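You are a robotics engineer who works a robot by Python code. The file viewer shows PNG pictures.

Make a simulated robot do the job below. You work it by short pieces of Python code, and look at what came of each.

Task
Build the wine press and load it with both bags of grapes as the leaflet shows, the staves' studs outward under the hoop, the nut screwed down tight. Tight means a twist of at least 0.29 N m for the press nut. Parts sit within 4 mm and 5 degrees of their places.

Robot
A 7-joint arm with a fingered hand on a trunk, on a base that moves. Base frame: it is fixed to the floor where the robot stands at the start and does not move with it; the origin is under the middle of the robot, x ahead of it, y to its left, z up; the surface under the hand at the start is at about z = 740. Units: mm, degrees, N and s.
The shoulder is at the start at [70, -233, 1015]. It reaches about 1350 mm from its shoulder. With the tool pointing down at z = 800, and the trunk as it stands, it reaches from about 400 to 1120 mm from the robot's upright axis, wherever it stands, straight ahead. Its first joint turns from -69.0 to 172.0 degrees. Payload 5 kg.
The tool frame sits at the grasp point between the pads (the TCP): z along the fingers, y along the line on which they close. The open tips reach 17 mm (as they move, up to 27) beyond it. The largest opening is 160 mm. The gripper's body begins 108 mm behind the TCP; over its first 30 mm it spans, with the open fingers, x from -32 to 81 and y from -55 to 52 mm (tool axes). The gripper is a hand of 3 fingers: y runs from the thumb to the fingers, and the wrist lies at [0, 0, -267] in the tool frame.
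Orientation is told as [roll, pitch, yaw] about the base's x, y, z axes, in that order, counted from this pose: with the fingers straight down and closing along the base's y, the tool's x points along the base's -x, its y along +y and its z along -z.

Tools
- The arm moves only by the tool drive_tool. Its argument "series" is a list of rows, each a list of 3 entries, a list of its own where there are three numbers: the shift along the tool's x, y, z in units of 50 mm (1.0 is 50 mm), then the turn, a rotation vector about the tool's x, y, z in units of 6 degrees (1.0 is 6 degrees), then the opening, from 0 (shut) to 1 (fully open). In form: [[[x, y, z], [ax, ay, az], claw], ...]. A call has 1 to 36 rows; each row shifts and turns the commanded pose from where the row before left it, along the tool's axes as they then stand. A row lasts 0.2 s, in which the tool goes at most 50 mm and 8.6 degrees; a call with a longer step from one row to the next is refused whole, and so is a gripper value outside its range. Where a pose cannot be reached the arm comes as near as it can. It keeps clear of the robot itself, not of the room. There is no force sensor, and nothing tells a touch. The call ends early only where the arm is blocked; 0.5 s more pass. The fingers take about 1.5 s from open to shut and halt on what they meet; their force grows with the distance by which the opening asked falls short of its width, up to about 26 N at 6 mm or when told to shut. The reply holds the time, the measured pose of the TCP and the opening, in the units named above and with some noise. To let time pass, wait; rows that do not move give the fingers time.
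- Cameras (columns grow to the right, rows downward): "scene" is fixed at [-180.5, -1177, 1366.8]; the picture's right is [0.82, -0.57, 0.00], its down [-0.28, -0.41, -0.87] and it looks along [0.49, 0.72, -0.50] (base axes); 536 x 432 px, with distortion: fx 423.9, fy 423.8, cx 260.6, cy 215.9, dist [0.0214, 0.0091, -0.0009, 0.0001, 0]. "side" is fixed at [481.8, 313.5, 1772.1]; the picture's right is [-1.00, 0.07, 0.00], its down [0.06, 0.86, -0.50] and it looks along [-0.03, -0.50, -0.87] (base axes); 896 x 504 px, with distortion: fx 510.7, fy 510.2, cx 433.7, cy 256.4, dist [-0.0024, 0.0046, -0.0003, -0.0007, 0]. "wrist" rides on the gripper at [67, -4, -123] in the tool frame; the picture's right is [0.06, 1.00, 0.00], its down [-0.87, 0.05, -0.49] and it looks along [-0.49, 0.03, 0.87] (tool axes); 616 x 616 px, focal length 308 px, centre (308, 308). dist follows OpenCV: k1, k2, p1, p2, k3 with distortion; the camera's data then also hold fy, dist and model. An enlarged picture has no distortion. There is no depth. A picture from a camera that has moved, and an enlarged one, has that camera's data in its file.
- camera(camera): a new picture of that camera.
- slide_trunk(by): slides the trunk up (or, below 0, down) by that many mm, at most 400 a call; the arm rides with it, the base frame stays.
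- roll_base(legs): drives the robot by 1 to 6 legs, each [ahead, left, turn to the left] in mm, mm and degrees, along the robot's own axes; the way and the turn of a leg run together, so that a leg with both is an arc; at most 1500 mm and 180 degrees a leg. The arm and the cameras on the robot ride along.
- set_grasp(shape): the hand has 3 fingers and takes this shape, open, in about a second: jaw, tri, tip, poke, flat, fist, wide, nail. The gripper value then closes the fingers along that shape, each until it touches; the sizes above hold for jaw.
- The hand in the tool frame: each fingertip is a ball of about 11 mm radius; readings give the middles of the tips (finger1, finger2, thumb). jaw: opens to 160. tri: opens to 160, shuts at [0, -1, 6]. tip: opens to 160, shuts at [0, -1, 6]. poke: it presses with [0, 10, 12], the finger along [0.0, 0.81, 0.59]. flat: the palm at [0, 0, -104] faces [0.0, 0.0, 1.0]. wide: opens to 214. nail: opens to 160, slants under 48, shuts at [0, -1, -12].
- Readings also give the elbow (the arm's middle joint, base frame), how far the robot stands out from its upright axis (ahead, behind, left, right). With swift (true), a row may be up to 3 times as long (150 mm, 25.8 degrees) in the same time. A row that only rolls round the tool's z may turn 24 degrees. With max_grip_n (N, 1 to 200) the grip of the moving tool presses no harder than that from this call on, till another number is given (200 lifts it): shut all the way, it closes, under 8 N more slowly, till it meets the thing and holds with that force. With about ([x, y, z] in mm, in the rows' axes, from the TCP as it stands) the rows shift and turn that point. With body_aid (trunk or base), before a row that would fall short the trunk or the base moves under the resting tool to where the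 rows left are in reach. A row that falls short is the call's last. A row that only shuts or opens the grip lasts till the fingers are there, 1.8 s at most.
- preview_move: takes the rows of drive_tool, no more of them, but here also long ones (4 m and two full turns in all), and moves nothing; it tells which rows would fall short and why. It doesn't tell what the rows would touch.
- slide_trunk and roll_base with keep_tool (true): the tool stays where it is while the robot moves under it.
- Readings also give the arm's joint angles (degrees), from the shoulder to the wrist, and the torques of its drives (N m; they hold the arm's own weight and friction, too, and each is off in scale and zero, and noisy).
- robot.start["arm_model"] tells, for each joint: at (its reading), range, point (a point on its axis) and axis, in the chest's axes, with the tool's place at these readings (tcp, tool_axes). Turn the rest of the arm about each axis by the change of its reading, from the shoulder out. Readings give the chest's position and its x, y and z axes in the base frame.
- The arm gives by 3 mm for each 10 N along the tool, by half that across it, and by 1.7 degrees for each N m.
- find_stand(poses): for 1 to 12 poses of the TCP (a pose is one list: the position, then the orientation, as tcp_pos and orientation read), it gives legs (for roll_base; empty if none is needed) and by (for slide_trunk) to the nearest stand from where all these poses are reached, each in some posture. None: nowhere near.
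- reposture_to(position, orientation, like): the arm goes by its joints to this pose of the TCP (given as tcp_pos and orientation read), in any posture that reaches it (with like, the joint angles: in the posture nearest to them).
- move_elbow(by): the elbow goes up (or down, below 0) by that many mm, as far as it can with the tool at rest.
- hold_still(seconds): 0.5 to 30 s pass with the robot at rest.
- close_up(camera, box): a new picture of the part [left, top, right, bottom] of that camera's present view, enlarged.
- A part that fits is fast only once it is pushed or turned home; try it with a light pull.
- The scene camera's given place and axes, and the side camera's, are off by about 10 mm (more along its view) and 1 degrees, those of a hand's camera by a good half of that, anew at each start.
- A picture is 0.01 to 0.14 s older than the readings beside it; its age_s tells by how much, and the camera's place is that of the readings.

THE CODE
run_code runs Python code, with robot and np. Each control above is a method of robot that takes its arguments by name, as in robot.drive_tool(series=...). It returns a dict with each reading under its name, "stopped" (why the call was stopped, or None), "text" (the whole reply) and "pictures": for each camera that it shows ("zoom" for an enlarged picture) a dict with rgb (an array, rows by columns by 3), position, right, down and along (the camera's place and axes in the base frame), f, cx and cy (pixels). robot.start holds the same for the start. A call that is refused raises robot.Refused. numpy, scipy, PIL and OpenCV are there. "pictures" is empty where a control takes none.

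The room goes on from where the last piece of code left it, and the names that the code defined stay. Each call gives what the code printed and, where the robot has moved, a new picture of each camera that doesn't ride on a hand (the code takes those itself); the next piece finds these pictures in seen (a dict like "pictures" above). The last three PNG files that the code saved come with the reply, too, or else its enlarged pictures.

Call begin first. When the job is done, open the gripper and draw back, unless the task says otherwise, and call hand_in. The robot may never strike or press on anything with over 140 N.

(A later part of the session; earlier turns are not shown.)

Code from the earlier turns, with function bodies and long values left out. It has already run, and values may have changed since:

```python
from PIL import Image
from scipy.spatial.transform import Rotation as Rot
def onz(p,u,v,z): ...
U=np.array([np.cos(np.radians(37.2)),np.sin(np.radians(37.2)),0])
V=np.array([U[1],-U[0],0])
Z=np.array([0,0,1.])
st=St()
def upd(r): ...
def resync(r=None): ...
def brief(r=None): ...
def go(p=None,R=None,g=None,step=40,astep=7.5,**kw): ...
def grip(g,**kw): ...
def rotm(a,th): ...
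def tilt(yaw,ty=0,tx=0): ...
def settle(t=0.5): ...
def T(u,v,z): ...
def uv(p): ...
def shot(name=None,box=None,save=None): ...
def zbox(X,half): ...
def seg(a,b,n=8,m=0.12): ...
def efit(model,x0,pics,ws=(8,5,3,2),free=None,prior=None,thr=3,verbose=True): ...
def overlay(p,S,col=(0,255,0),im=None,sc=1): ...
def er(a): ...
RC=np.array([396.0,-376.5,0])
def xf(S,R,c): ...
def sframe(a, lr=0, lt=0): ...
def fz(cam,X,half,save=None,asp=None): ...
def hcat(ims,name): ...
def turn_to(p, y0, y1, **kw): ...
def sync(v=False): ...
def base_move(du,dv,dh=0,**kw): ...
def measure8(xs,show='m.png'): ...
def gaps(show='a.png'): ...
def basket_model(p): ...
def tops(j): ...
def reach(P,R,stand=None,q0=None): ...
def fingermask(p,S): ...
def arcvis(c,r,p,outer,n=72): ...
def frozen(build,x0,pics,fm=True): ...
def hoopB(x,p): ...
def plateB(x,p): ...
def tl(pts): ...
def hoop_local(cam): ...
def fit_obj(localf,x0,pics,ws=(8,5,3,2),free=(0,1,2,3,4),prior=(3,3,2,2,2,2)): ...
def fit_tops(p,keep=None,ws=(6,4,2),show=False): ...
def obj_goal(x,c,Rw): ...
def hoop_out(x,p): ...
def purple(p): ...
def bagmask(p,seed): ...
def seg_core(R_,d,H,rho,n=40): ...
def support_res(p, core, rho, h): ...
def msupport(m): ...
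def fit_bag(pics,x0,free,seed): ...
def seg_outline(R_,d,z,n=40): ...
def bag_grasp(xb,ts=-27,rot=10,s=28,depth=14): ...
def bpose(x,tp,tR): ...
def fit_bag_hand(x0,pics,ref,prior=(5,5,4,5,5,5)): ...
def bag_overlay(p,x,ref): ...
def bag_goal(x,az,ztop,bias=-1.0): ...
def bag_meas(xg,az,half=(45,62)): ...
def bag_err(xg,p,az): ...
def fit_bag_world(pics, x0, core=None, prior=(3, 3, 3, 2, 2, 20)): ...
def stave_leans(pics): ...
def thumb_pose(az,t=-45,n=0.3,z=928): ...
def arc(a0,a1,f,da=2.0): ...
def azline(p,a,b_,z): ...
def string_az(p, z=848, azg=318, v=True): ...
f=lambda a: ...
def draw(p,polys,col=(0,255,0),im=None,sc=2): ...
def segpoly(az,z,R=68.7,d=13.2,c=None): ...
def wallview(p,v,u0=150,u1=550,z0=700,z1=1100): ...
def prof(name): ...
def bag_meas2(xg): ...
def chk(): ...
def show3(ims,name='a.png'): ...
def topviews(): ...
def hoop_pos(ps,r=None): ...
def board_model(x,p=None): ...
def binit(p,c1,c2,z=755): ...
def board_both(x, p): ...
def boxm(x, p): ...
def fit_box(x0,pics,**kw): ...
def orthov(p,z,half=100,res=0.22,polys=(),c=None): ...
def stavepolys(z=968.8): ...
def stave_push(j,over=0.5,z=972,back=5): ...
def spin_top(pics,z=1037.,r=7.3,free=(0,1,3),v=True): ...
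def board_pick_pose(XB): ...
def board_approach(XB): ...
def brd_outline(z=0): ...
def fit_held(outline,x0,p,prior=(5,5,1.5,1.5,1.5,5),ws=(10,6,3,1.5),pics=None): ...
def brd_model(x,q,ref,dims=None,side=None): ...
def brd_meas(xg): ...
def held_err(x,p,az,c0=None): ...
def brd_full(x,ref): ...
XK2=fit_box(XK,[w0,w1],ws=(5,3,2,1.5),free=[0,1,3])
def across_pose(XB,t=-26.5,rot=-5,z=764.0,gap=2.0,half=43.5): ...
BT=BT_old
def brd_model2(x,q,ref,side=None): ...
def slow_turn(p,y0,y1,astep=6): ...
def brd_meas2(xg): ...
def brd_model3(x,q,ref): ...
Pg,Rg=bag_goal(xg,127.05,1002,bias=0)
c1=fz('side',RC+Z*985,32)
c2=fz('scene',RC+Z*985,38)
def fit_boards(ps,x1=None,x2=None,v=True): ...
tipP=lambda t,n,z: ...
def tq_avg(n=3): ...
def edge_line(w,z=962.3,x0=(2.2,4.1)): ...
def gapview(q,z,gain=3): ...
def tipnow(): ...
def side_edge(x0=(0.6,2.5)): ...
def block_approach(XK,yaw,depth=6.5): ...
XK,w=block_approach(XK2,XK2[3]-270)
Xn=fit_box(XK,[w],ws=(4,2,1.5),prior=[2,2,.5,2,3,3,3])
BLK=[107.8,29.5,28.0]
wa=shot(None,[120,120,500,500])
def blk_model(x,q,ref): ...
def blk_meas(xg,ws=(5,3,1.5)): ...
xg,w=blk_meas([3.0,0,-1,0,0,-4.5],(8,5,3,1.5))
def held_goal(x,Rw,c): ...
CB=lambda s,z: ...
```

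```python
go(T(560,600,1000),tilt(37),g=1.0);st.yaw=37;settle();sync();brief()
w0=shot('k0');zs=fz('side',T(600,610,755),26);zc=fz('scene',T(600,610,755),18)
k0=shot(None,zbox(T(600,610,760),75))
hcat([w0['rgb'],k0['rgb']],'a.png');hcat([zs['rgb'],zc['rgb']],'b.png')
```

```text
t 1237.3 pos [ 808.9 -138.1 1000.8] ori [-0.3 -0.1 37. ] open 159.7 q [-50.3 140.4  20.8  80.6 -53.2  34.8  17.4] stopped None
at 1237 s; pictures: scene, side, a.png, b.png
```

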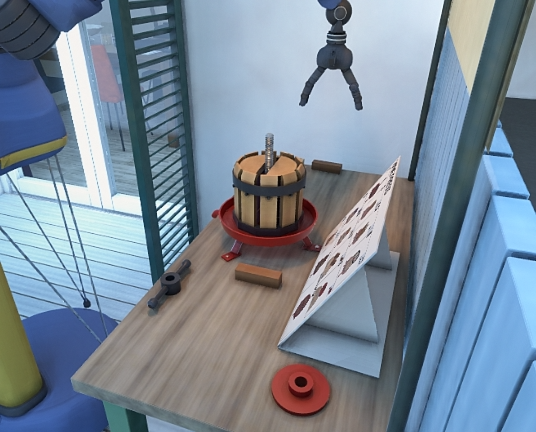

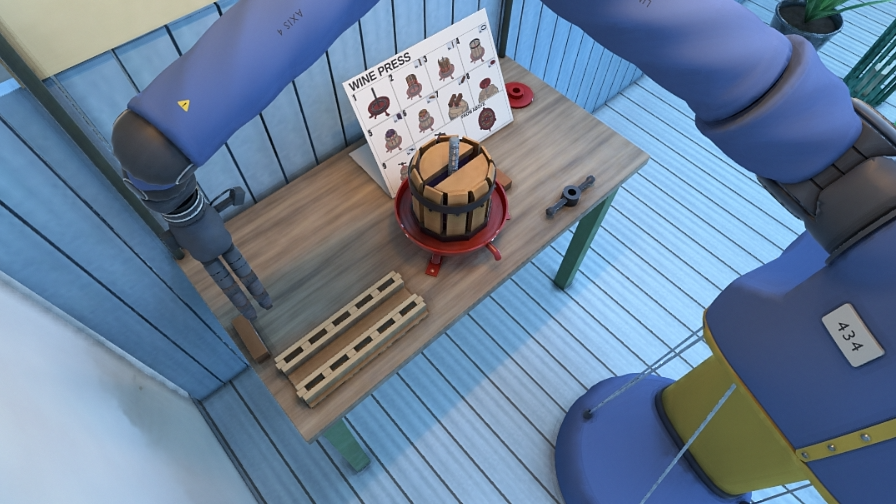

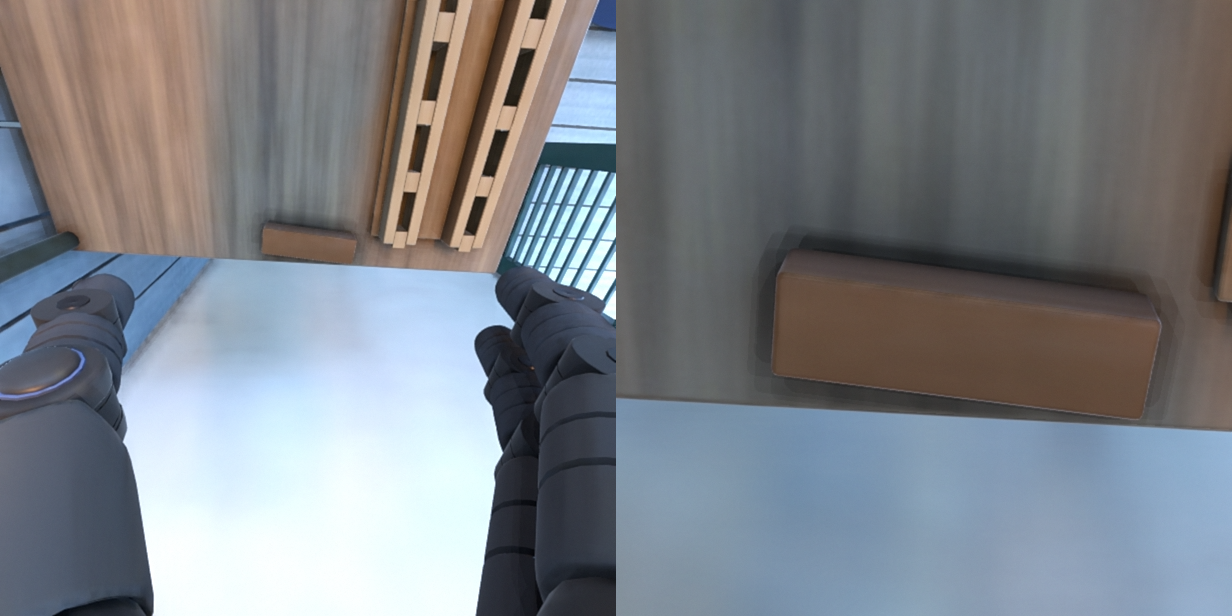

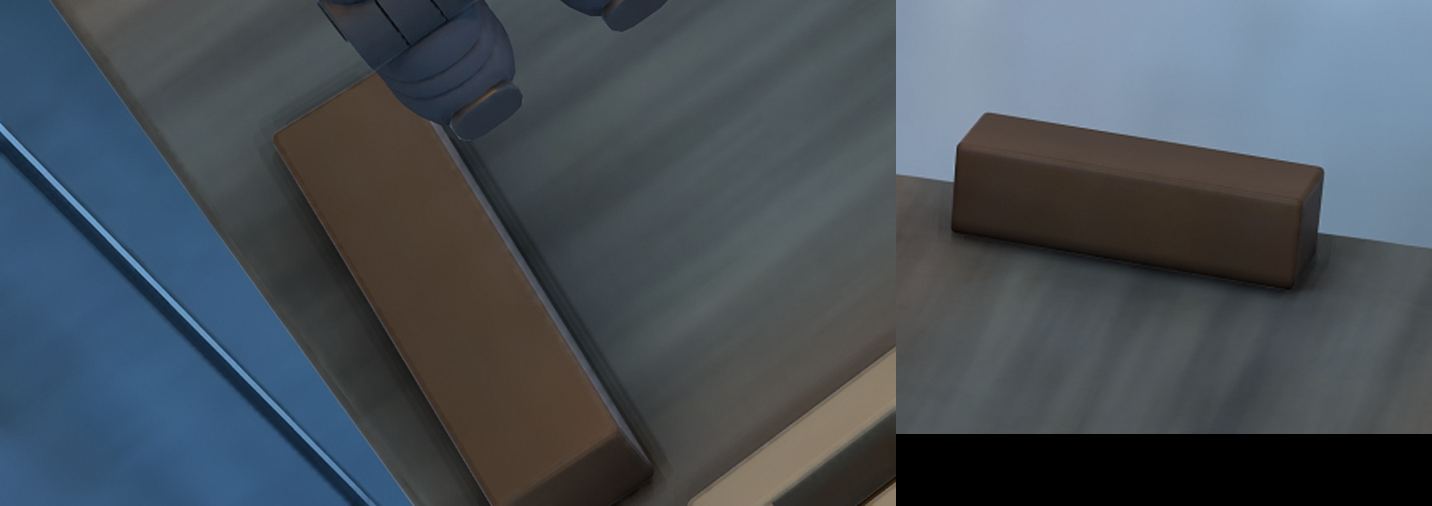

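```python
cs=[onz(k0,*p_,770) for p_ in ((778-616,270),(1161-616,320),(1143-616,418),(772-616,375))];print([uv(c) for c in cs])
cen=np.mean(cs,0);dv=cs[0]+cs[3]-cs[1]-cs[2]
XK3=fit_box([*cen,np.degrees(np.arctan2(dv[1],dv[0]))%360,107.8,29.5,28],[k0],ws=(5,3,2,1.5),free=[0,1,3,4,5]);print(uv(XK3[:3]))
go(T(430,590,1100));base_move(125,0,0)
yaw=XK3[3]-270;R_=tilt(yaw);st.yaw=yaw;P_=np.r_[XK3[:2],769.5]
go(P_+Z*150,R_);go(P_+Z*80);settle();sync();wA=shot(None,[150,100,470,420])
go(P_+Z*25,R_,step=20);settle();wB=shot(None,[120,120,500,500]);brief()
go(P_+Z*25+R_[:,0]*70,step=20);settle();wC=shot(None,zbox(np.r_[XK3[:2],760],130))
go(P_+Z*60-R_[:,0]*40,step=20);settle();wD=shot(None,zbox(np.r_[XK3[:2],760],160))
Xn=fit_box(XK3,[wA,wB,wC,wD],ws=(8,5,3,1.5))
hcat([overlay(q,boxm(Xn,q)) for q in (wB,wC,wD)],'a.png')
```

```text
[array([587.32, 650.75, 770.  ]), array([595.42, 544.16, 770.  ]), array([624.59, 545.55, 770.  ]), array([617.51, 652.95, 770.  ])]
fit [ 845.2  -109.94  770.    302.89  107.97   29.59   28.  ] n 58 med 0.17
[606.76 598.58 770.  ]
None [-95.7, 196.9, 20.0] [  42.82 -214.7     0.  ]
t 1247.7 pos [ 845.6 -109.8  794.5] ori [ 0.1  0.  32.9] open 159.7 q [-61.9 133.   20.4  86.8 -42.5  20.8  24.4] stopped None
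fit [ 844.02 -110.22  768.25  302.9   108.57   30.18   27.68] n 197 med 0.48
at 1253 s; pictures: scene, side, a.png
```

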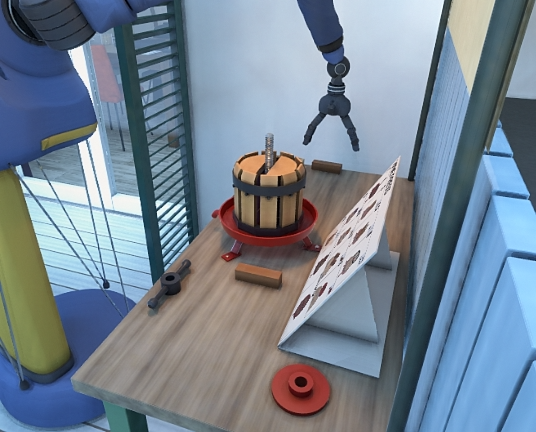

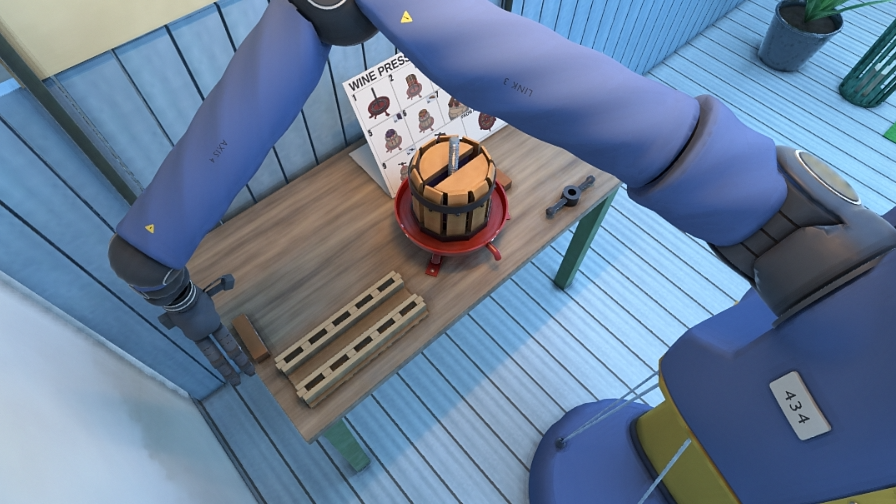

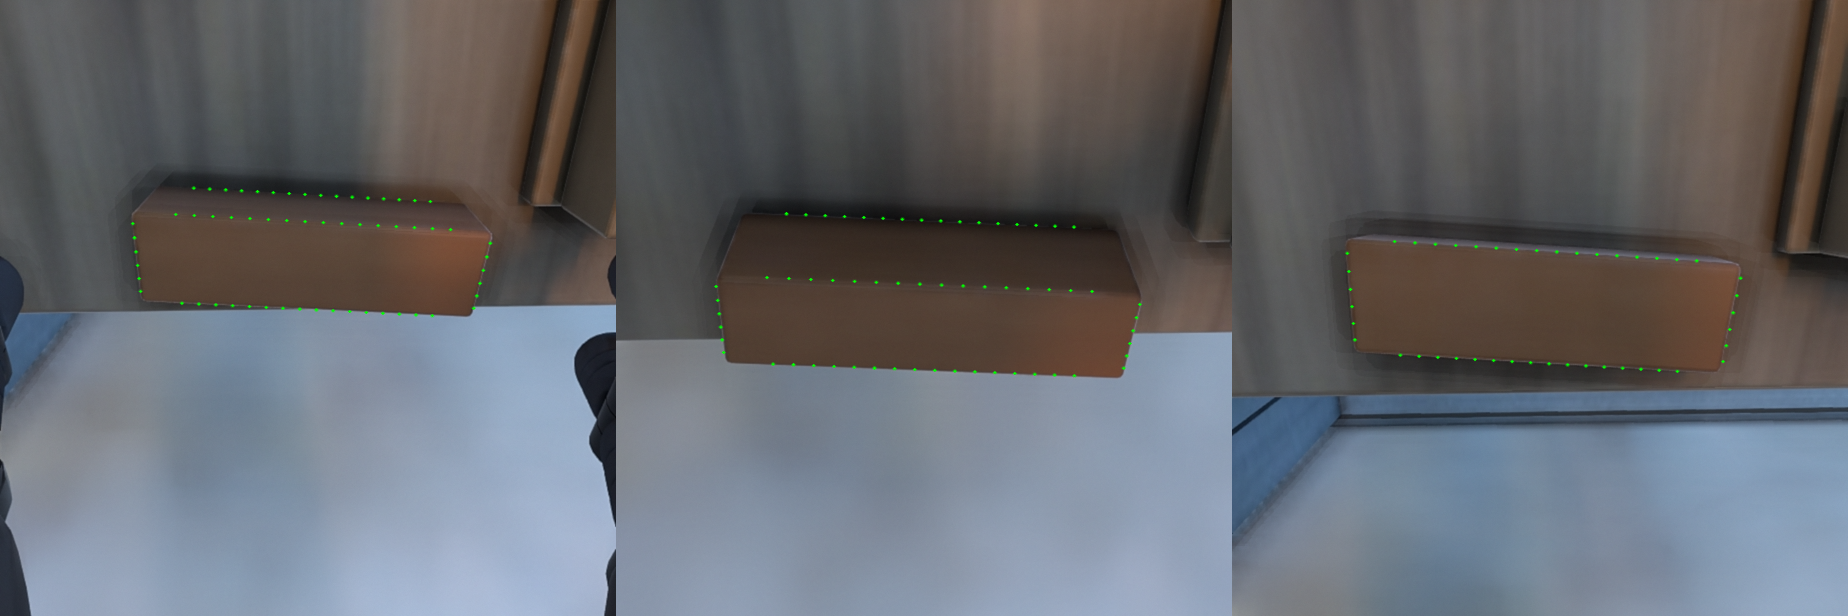

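```python
XK3=Xn.copy();XK3[4:7]=[108,29.8,27.8]
def blk_across(XK,yaw,off,depth=8.5):
    R=tilt(yaw);P=np.r_[XK[:2],XK[2]-depth+5.5]+R[:,0]*off
    turn_to(np.r_[P[:2],max(st.p[2],P[2]+80)],st.yaw,yaw);st.yaw=yaw;go(P+Z*60,R,g=0.30);settle();sync()
    w=shot(None,[160,100,460,400]);X=fit_box(XK,[w],ws=(10,6,3,1.5),free=[0,1,3])
    yaw+=X[3]-XK[3];R=tilt(yaw);P=np.r_[X[:2],P[2]]+R[:,0]*off;st.yaw=yaw
    go(P+Z*25,R,step=20);settle();w1=shot(None,[140,150,480,490]);e=w1['tp']-P-Z*25
    X=fit_box(X,[w1],ws=(5,3,1.5),free=[0,1,2,3],prior=[3,3,2,3,1,1,1]);P=np.r_[X[:2],X[2]-depth+5.5]+R[:,0]*off
    go(P-e*[0.6,0.6,0.8],R,step=8);settle();w=shot(None,[120,170,500,550]);print('at',w['tp']-P,st.last['joint torques']);return X,w
XK3,w=blk_across(XK3,XK3[3]-360,26.5);brief()
Xn=fit_box(XK3,[w],ws=(4,2,1.5),free=[0,1,2,3],prior=[3,3,3,2,3,3,3])
BT=np.array([[0,1,0],[1,0,0],[0,0,-1.]])
Rr=w['tR'].T@sframe(Xn[3]+180);xpre=np.r_[w['tR'].T@(Xn[:3]-w['tp']),np.degrees(Rot.from_matrix(Rr@BT.T).as_rotvec())];print(xpre)
hcat([overlay(w,boxm(Xn,w)),fz('scene',st.p,16)['rgb']],'a.png')
```

```text
fit [ 844.76 -111.43  768.25  303.34  108.     29.8    27.8 ] n 50 med 0.79
fit [ 844.28 -112.14  769.45  302.51  108.     29.8    27.8 ] n 53 med 0.41
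at [-0.89  0.62  0.14] [45.53, 11.96, 11.31, -6.76, 0.14, -0.13, 0.6]
t 1260.5 pos [828.8 -89.9 766.9] ori [ -0.2   0.3 -56.6] open 48.5 q [-65.9 131.2  26.   88.  -45.2  16.9 113.9] stopped None
fit [ 844.31 -111.69  768.37  302.32  108.     29.8    27.8 ] n 54 med 0.4
[-27.14   0.64  -1.92  -0.22  -0.28   1.1 ]
at 1260 s; pictures: scene, side, a.png
```

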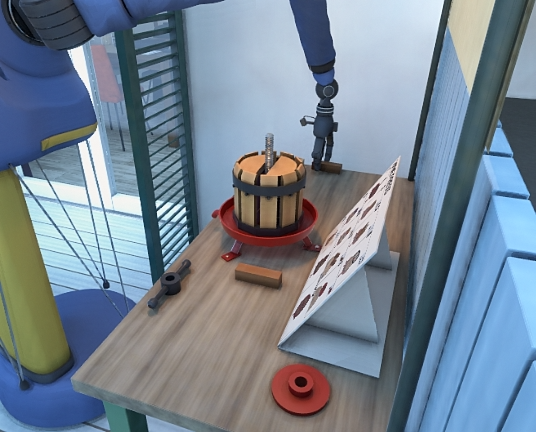

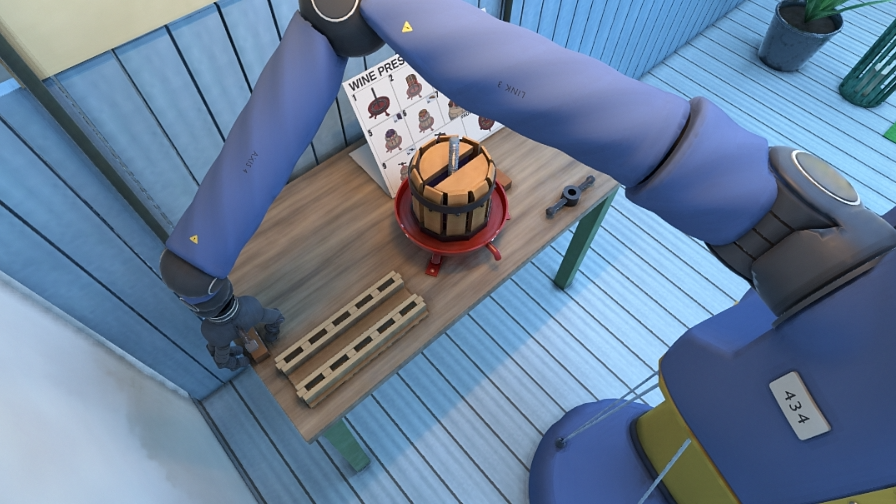

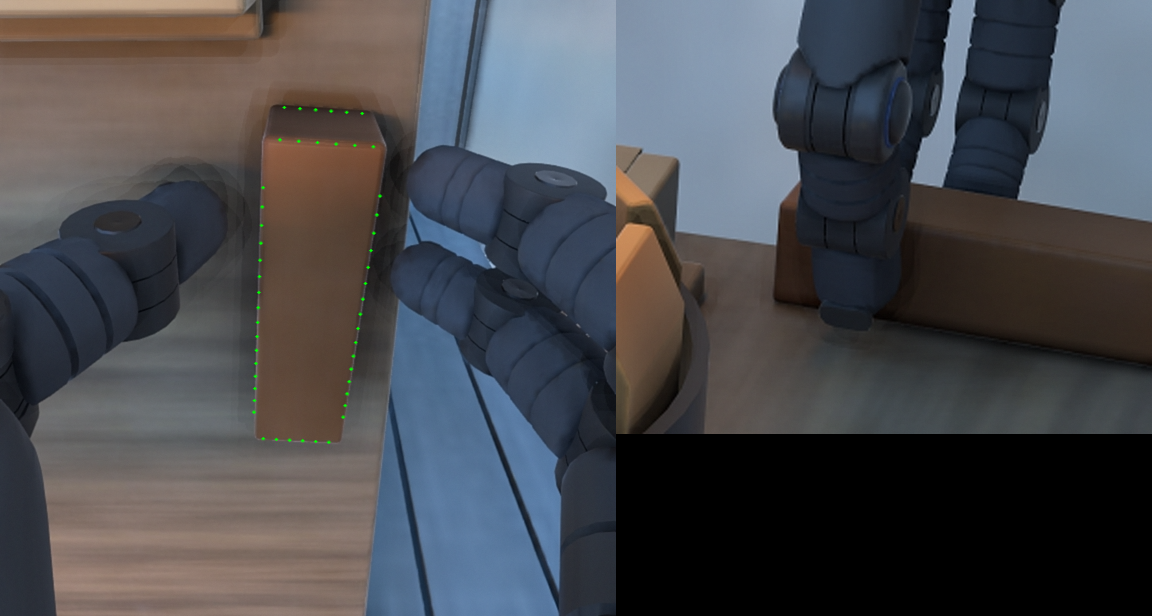

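```python
go(st.p-Z*1.6);grip(0.0,max_grip_n=14);settle(1.0);print(st.last['fingertips']);wa=shot(None,[120,170,500,550])
go(st.p+Z*4,step=4);go(st.p-U*40+V*25+Z*3,step=10);go(st.p-U*160+V*70+Z*3,step=20);print(st.last['fingertips'])
go(st.p+Z*12,step=12);go(st.p-Z*10,step=12);go(st.p+Z*10,step=12);settle();print(st.last['fingertips'])
def blk_model(x,q,ref):
    l,wd,h=BLK[0]/2,BLK[1]/2,BLK[2];R,c=bpose(x,ref['tp'],ref['tR']);cam=(q['position']-c)@R;s=np.sign(cam[1]);s2=np.sign(cam[0])
    S=[seg([-wd,-l,0],[-wd,l,0],20,.05),seg([wd,-l,0],[wd,l,0],20,.05),seg([-wd,l,0],[wd,l,0],6,0.15),seg([-wd,-l,0],[wd,-l,0],6,0.15),seg([-wd,s*l,-h],[wd,s*l,-h],6,0.15)]
    if abs(cam[0])>60: S.append(seg([s2*wd,-l,-h],[s2*wd,l,-h],20,.05))
    return xf(np.vstack(S),R,c)
def blk_meas(xg,ws=(5,3,1.5)):
    w=shot(None,[120,170,500,550]);return efit(lambda x,q:blk_model(x,q,w),xg,[w],ws=ws,prior=[4,4,2,2,4,4]),w
BLK=[108,29.8,27.8]
xg,w=blk_meas(xpre+[0,-1,-1.6,0,0,-1],(10,8,5,3,1.5))
hcat([wa['rgb'],overlay(w,blk_model(xg,w,w))],'a.png');Image.fromarray(fz('side',st.p,22)['rgb']).save('b.png')
```

```text
[[15.2, 23.8, 5.7], [-14.6, 23.6, 5.6], [-0.3, -25.3, 4.3]]
[[15.2, 23.8, 5.7], [-14.6, 23.6, 5.6], [-0.3, -25.3, 4.3]]
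[[15.2, 23.8, 5.7], [-14.6, 23.6, 5.6], [-0.3, -25.3, 4.3]]
fit [-26.03   0.34  -5.11   1.94   0.54  -0.5 ] n 64 med 0.27
at 1271 s; pictures: scene, side, a.png, b.png
```

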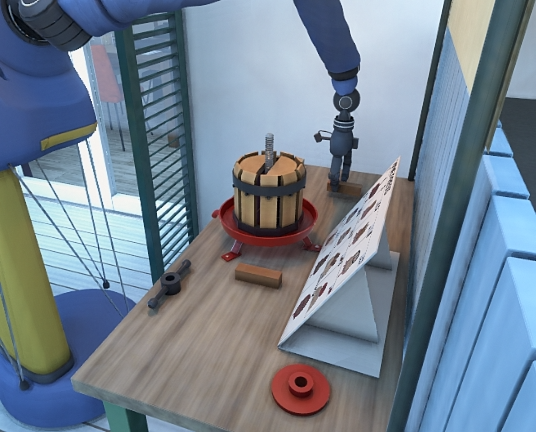

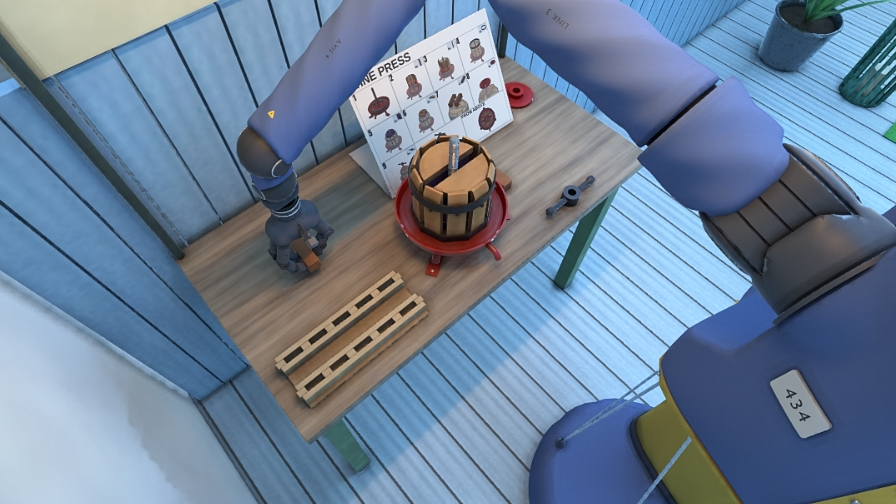

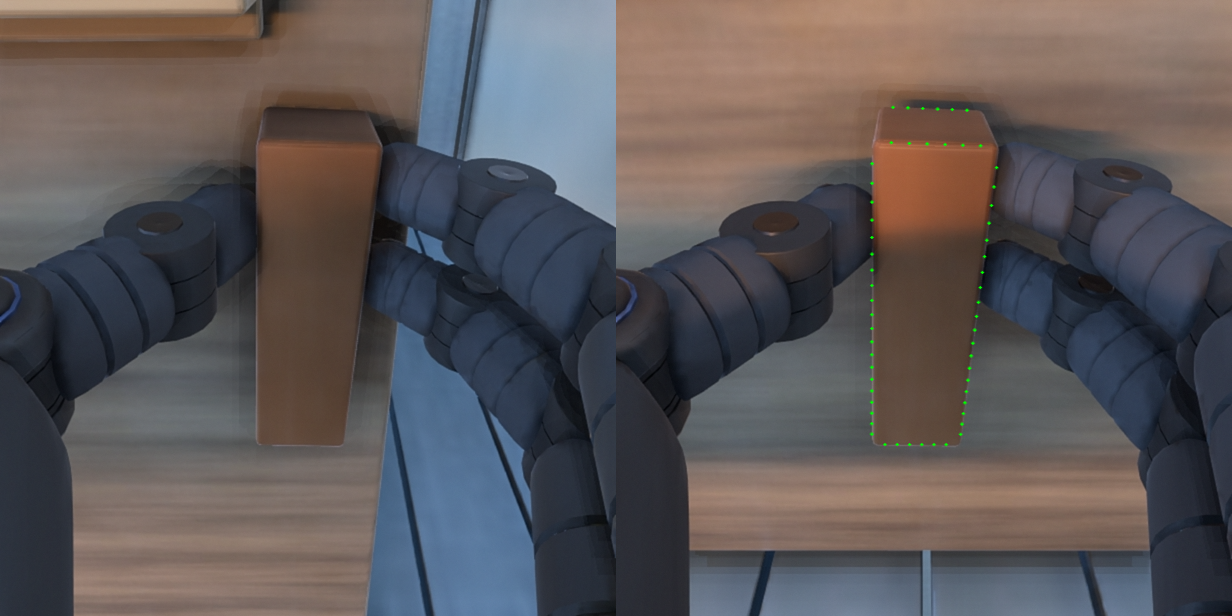

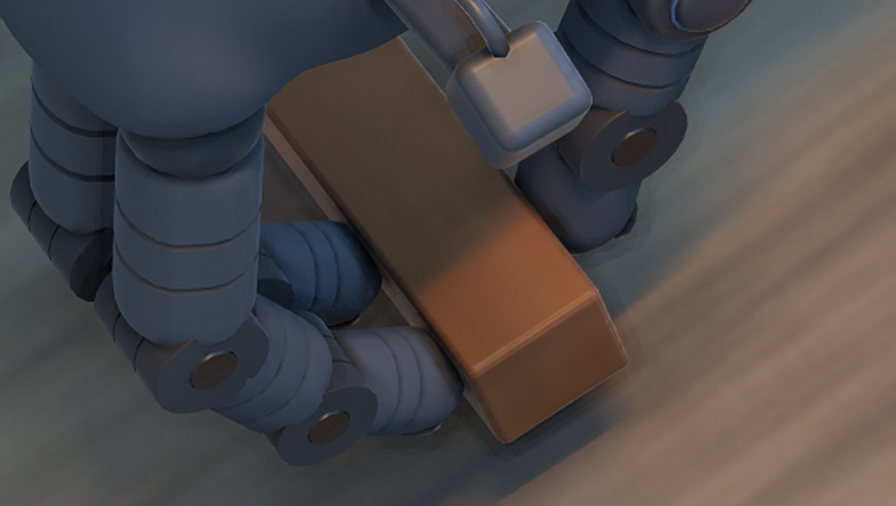

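```python
xg=np.array([-26.2,0.1,-4.4,1.0,0.4,-0.5])
def held_goal(x,Rw,c):
    Rrel=Rot.from_rotvec(np.radians(x[3:6])).as_matrix()@BT;R=Rw@Rrel.T;return np.array(c)-R@x[:3],R
CB=lambda s,z:RC+sframe(127.05)@[s*31.3,0,z]
go(st.p+Z*50,step=20);go(T(340,620,1075),step=30);assert st.last['opening']>20
Rw=sframe(127.05)@rotm([1,0,0],np.radians(2.0))
Pg,Rg=held_goal(xg,Rw,CB(1.1,1085));go(Pg,Rg,step=30);st.yaw=-53;settle();sync();brief()
Pg,Rg=held_goal(xg,Rw,CB(1.0,1060)+er(127.05)*1.0);go(Pg,Rg,step=20)
Pg,Rg=held_goal(xg,Rw,CB(1.0,1000));go(Pg,Rg,step=12);settle();xg,w=blk_meas(xg);print(held_err(xg,w,127.05,CB(1,0)),st.last['fingertips'],st.last['joint torques'])
c1=fz('side',RC+Z*985,30);c2=fz('scene',RC+Z*985,36)
show3([overlay(q,blk_model(xg,q,w)) for q in (w,c1,c2)])
```

```text
t 1278.5 pos [ 407.9 -336.  1083.3] ori [  0.8   1.9 -53.5] open 27.0 q [ 35.1 134.2 -46.8 132.6 -62.6  24.9  92.3] stopped None
fit [-26.05   0.18  -5.71   0.61   0.39  -0.88] n 64 med 0.31
(array([   0.79,   -0.36, 1000.42]), array([ 1.89, -0.33,  0.35])) [[15.0, 21.8, 6.6], [-14.9, 23.0, 4.6], [-0.3, -25.3, 4.3]] [0.85, 31.07, 11.28, -5.8, 0.36, 0.02, 0.56]
at 1281 s; pictures: scene, side, a.png, b.png
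```

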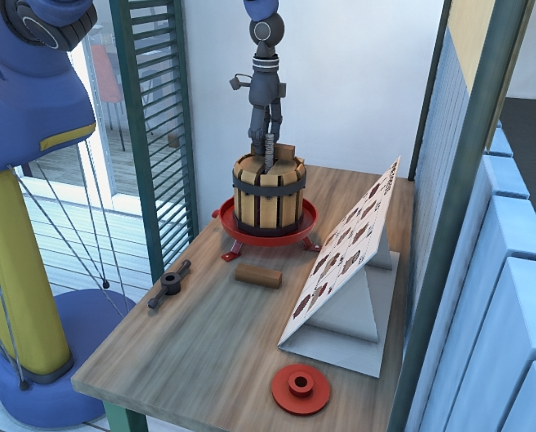

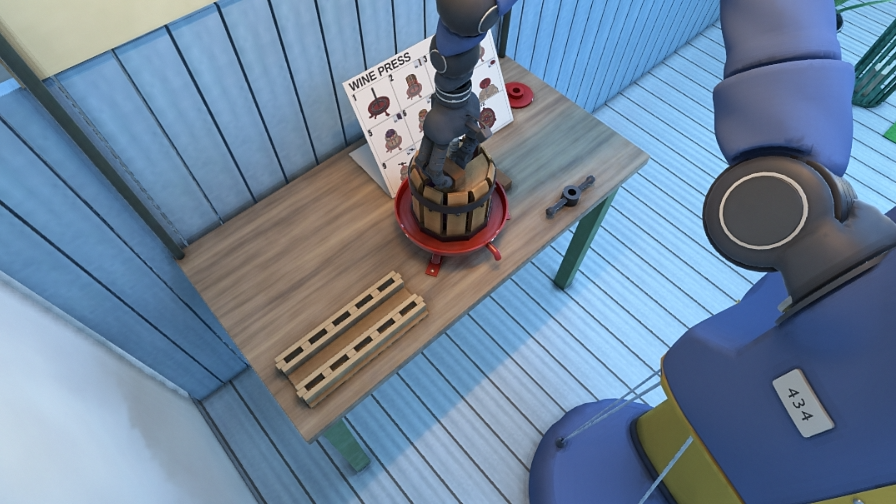

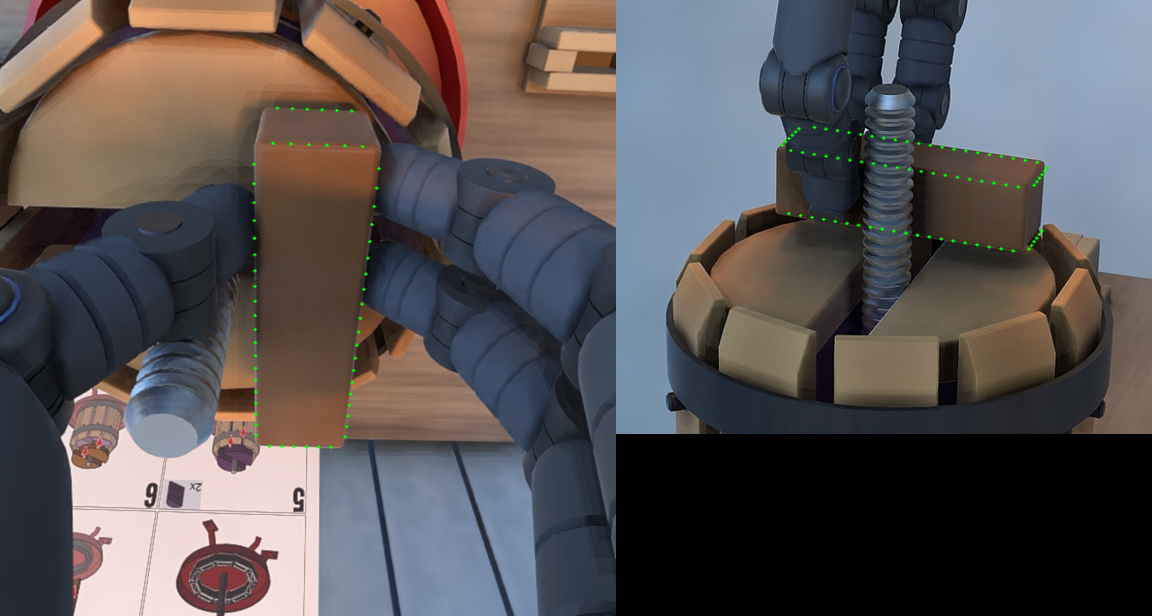

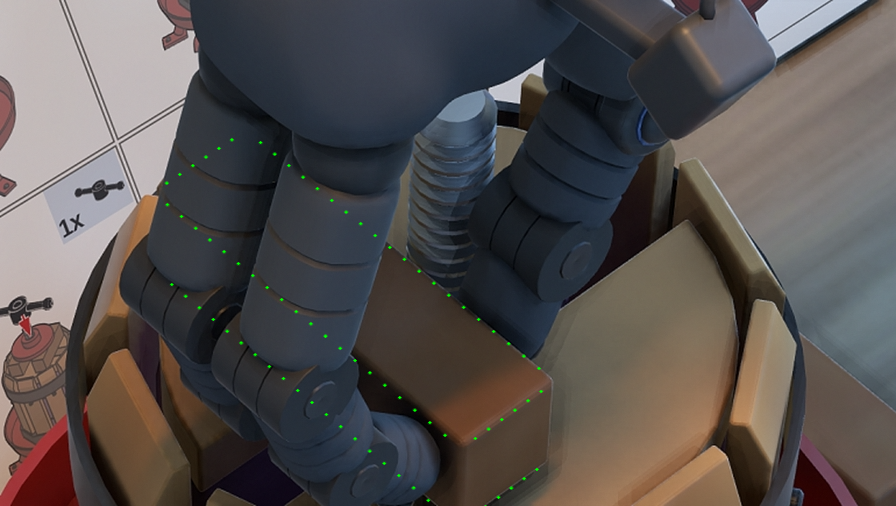

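```python
go(st.p-U*0.8-Z*6,step=3);go(st.p-Z*4,step=2);settle();w=shot(None,[120,170,500,550]);print(held_err(xg,w,127.05,CB(1,0)),st.last['joint torques'],[(w['tp']+w['tR']@q)[2].round(1) for q in st.last['fingertips']])
grip(0.215);settle(1.0);w2=shot(None,[120,170,500,550]);print(st.last['fingertips'])
go(st.p+Z*20,step=5);go(st.p+Z*70+er(127)*5,step=20);go(np.r_[st.p[:2],1130],g=1.0);st.yaw=-53
ps=topviews()
def blockpolys(): return [np.array([[-15,-54,0],[15,-54,0],[15,54,0],[-15,54,0],[-15,-54,0]])@sframe(127.05).T+CB(s,0) for s in (1,-1)]
hcat([w['rgb'],w2['rgb']],'a.png')
hcat([orthov(q,988,polys=blockpolys()) for q in ps],'b.png')
xb1,xb2=None,None
```

```text
(array([  0.06,  -0.63, 991.36]), array([ 1.8 , -0.4 ,  0.24])) [0.84, 30.68, 11.46, -5.97, 0.25, -0.03, 0.67] [np.float64(980.4), np.float64(980.6), np.float64(981.6)]
[[14.4, 26.9, 5.7], [-15.2, 27.2, 6.0], [-0.3, -28.9, 5.6]]
at 1295 s; pictures: scene, side, a.png, b.png
```

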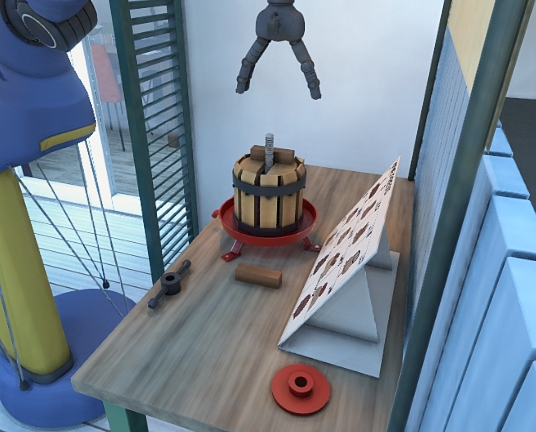

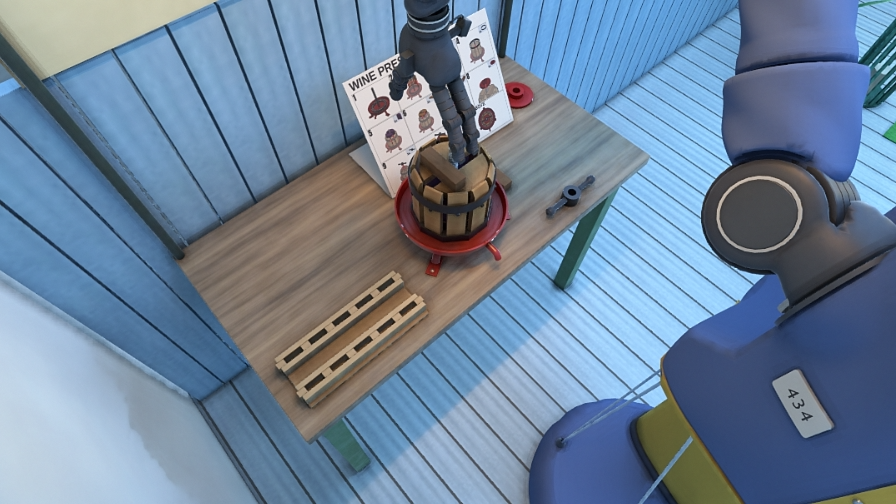

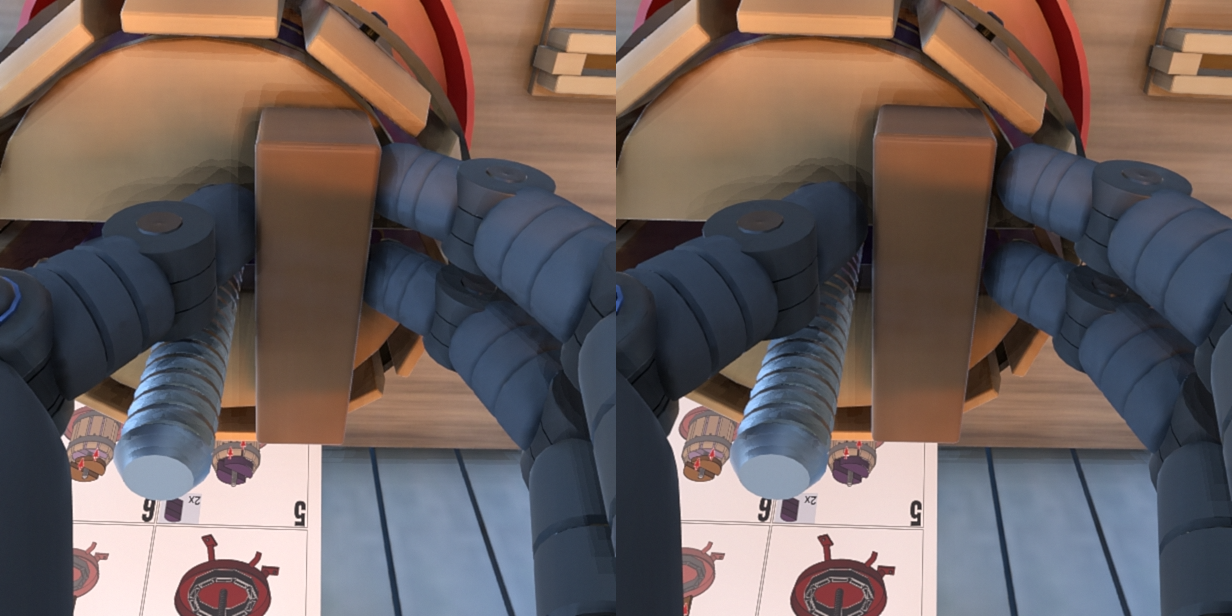

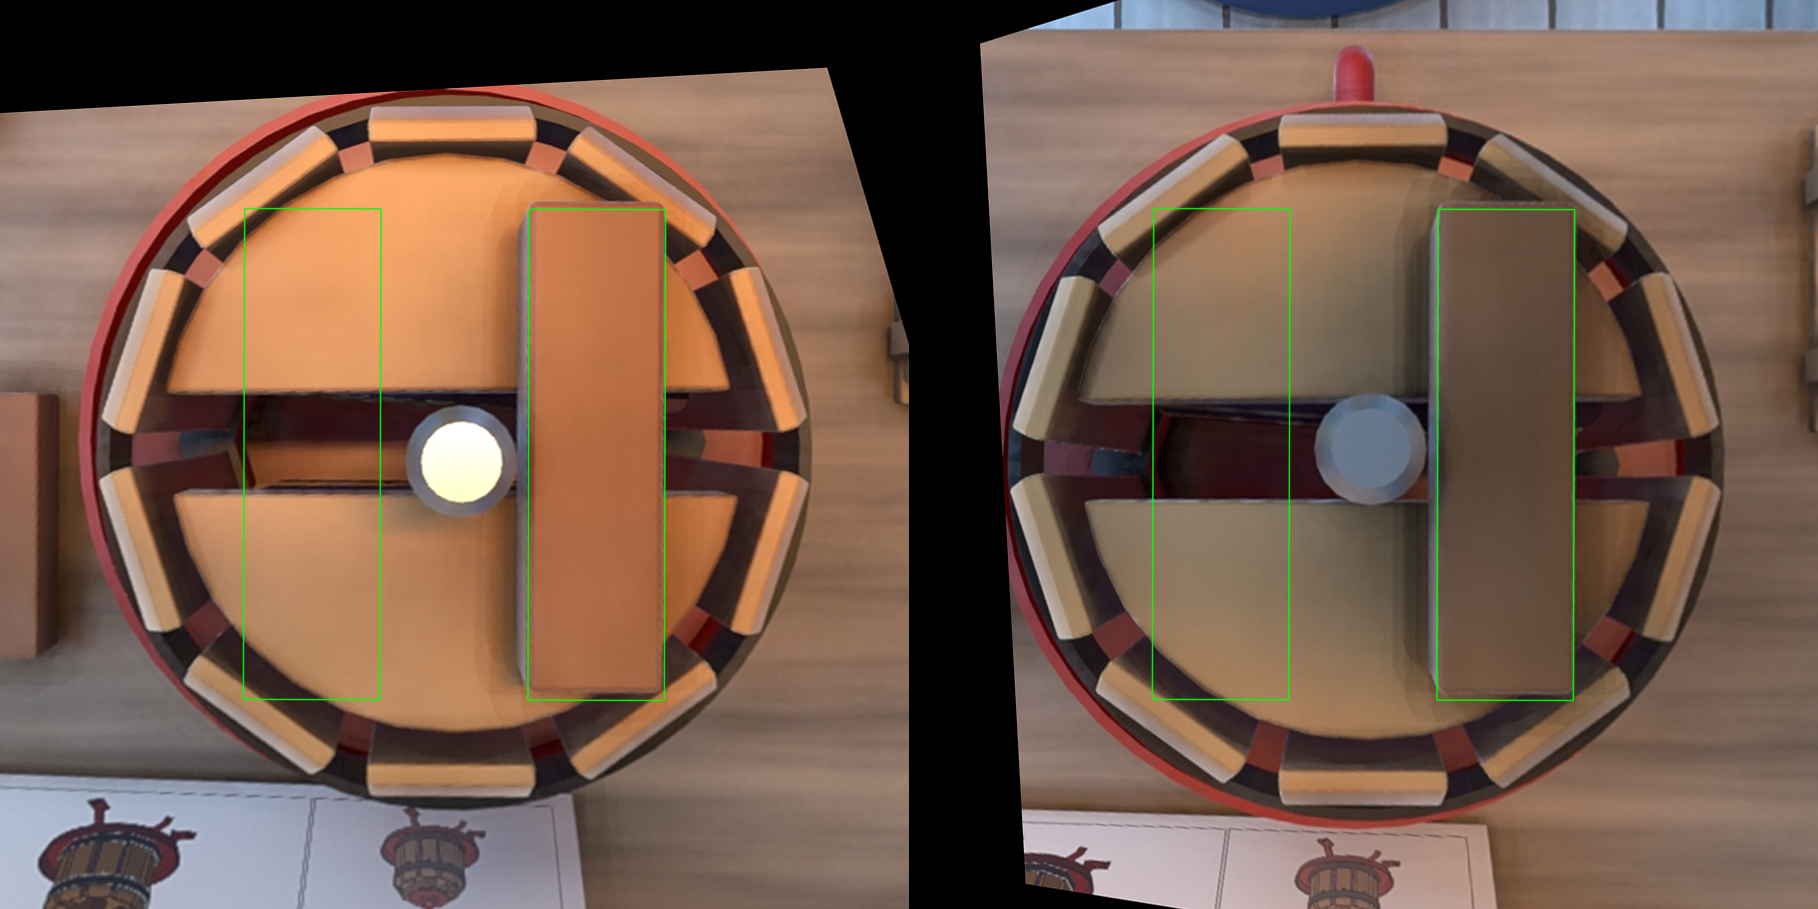

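```python
spin_top([ps[0]],1039.5,r=7.1);spin_top([ps[1]],1039.5,r=7.1)
go(T(200,560,1150));base_move(-250,-45,-6);upd(robot.slide_trunk(by=40));resync();sync();brief();print(uv(st.p),st.last['chest position'])
turn_to(T(-90,560,1100),31,127);st.yaw=127;go(T(-110,550,950));settle();n0=shot('n0');brief()
cen=T(-90,574,769);XN=fit_box([*cen,309,108,29.8,27.8],[n0],ws=(8,5,3,1.5),free=[0,1,3]);print(uv(XN[:3]))
hcat([overlay(n0,boxm(XN,n0)),fz('scene',cen,30)['rgb']],'a.png')
```

```text
spindle top uv [-0.04 -0.12] [1039.5     7.07]
spindle top uv [0.18 0.15] [1039.5     9.81]
None [-320.2, 81.1, 14.5] [-206.02 -258.19    0.  ]
t 1301.9 pos [ 216.3 -499.  1189.1] ori [ 0.   0.2 31.1] open 159.6 q [ 24.4 131.7 -30.6 123.3 -68.   30.5   2.7] stopped None
[-128.66  528.6  1189.26] [-316.9, 74.4, 1318.8]
t 1307.3 pos [ 243.3 -504.6  951. ] ori [  0.   -0.1 126.9] open 159.6 q [  9.3 119.2 -40.4 122.2 -50.7   9.7 -89.7] stopped None
fit [ 275.24 -512.44  769.    306.72  108.     29.8    27.8 ] n 44 med 0.46
[-90.58 574.58 769.  ]
at 1307 s; pictures: scene, side, a.png
```

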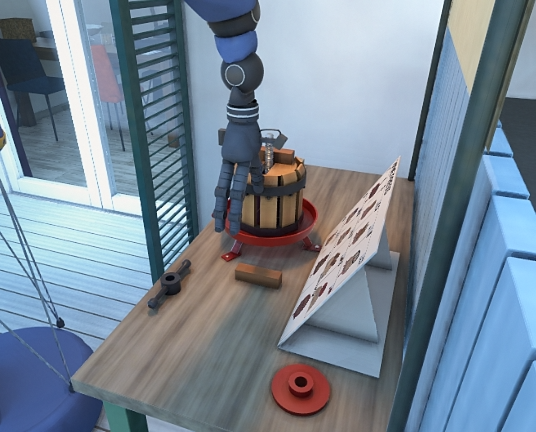

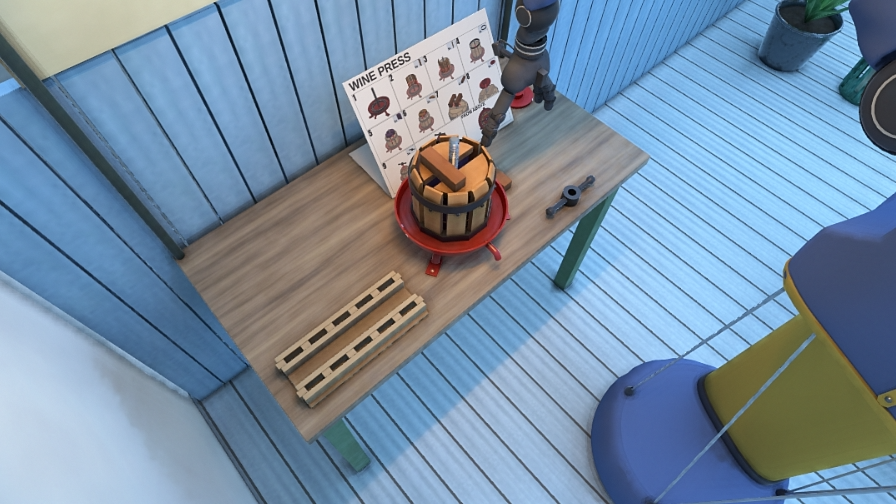

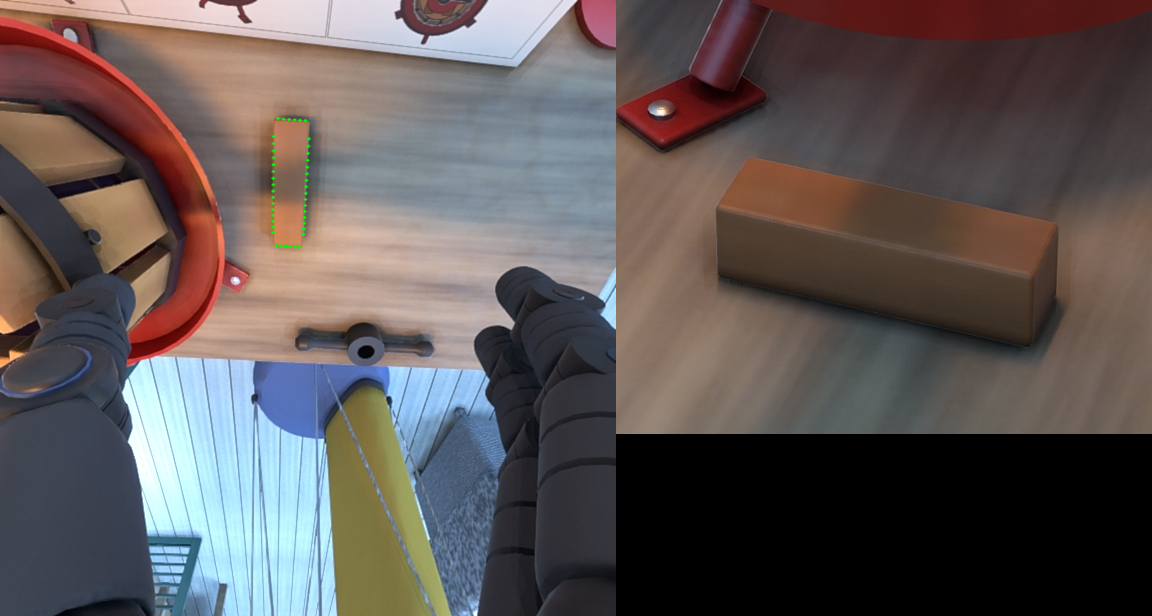

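```python
print(st.last['joint torques'])
go(T(-153,574.6,950),step=20);settle();print(st.last['joint torques']);go(T(-153,574.6,800),step=25);settle();sync();go(T(-153,574.6,764),tilt(127),step=10);settle();w=shot();print(uv(w['tp']),st.last['joint torques'])
go(T(-230,574.6,764),step=8);go(T(-224,574.6,764),step=6);go(T(-224,574.6,830),step=20);go(T(-165,560,870));settle();n0=shot('n1')
cen=T(-163,574.6,769);XN=fit_box([*cen,307,108,29.8,27.8],[n0],ws=(14,10,5,3,1.5),free=[0,1,3]);print(uv(XN[:3]))
hcat([w['rgb'],overlay(n0,boxm(XN,n0))],'a.png')
```

```text
[13.07, 41.46, 11.16, -4.89, 0.08, -0.09, 0.57]
[9.77, 40.82, 10.98, -6.06, 0.15, -0.12, 0.62]
[-153.08  574.72  763.25] [13.03, 44.86, 10.65, -1.88, 0.17, -0.11, 0.57]
fit [ 211.56 -558.6   769.    299.96  108.     29.8    27.8 ] n 43 med 0.42
[-169.21  572.85  769.  ]
at 1319 s; pictures: scene, side, a.png
```

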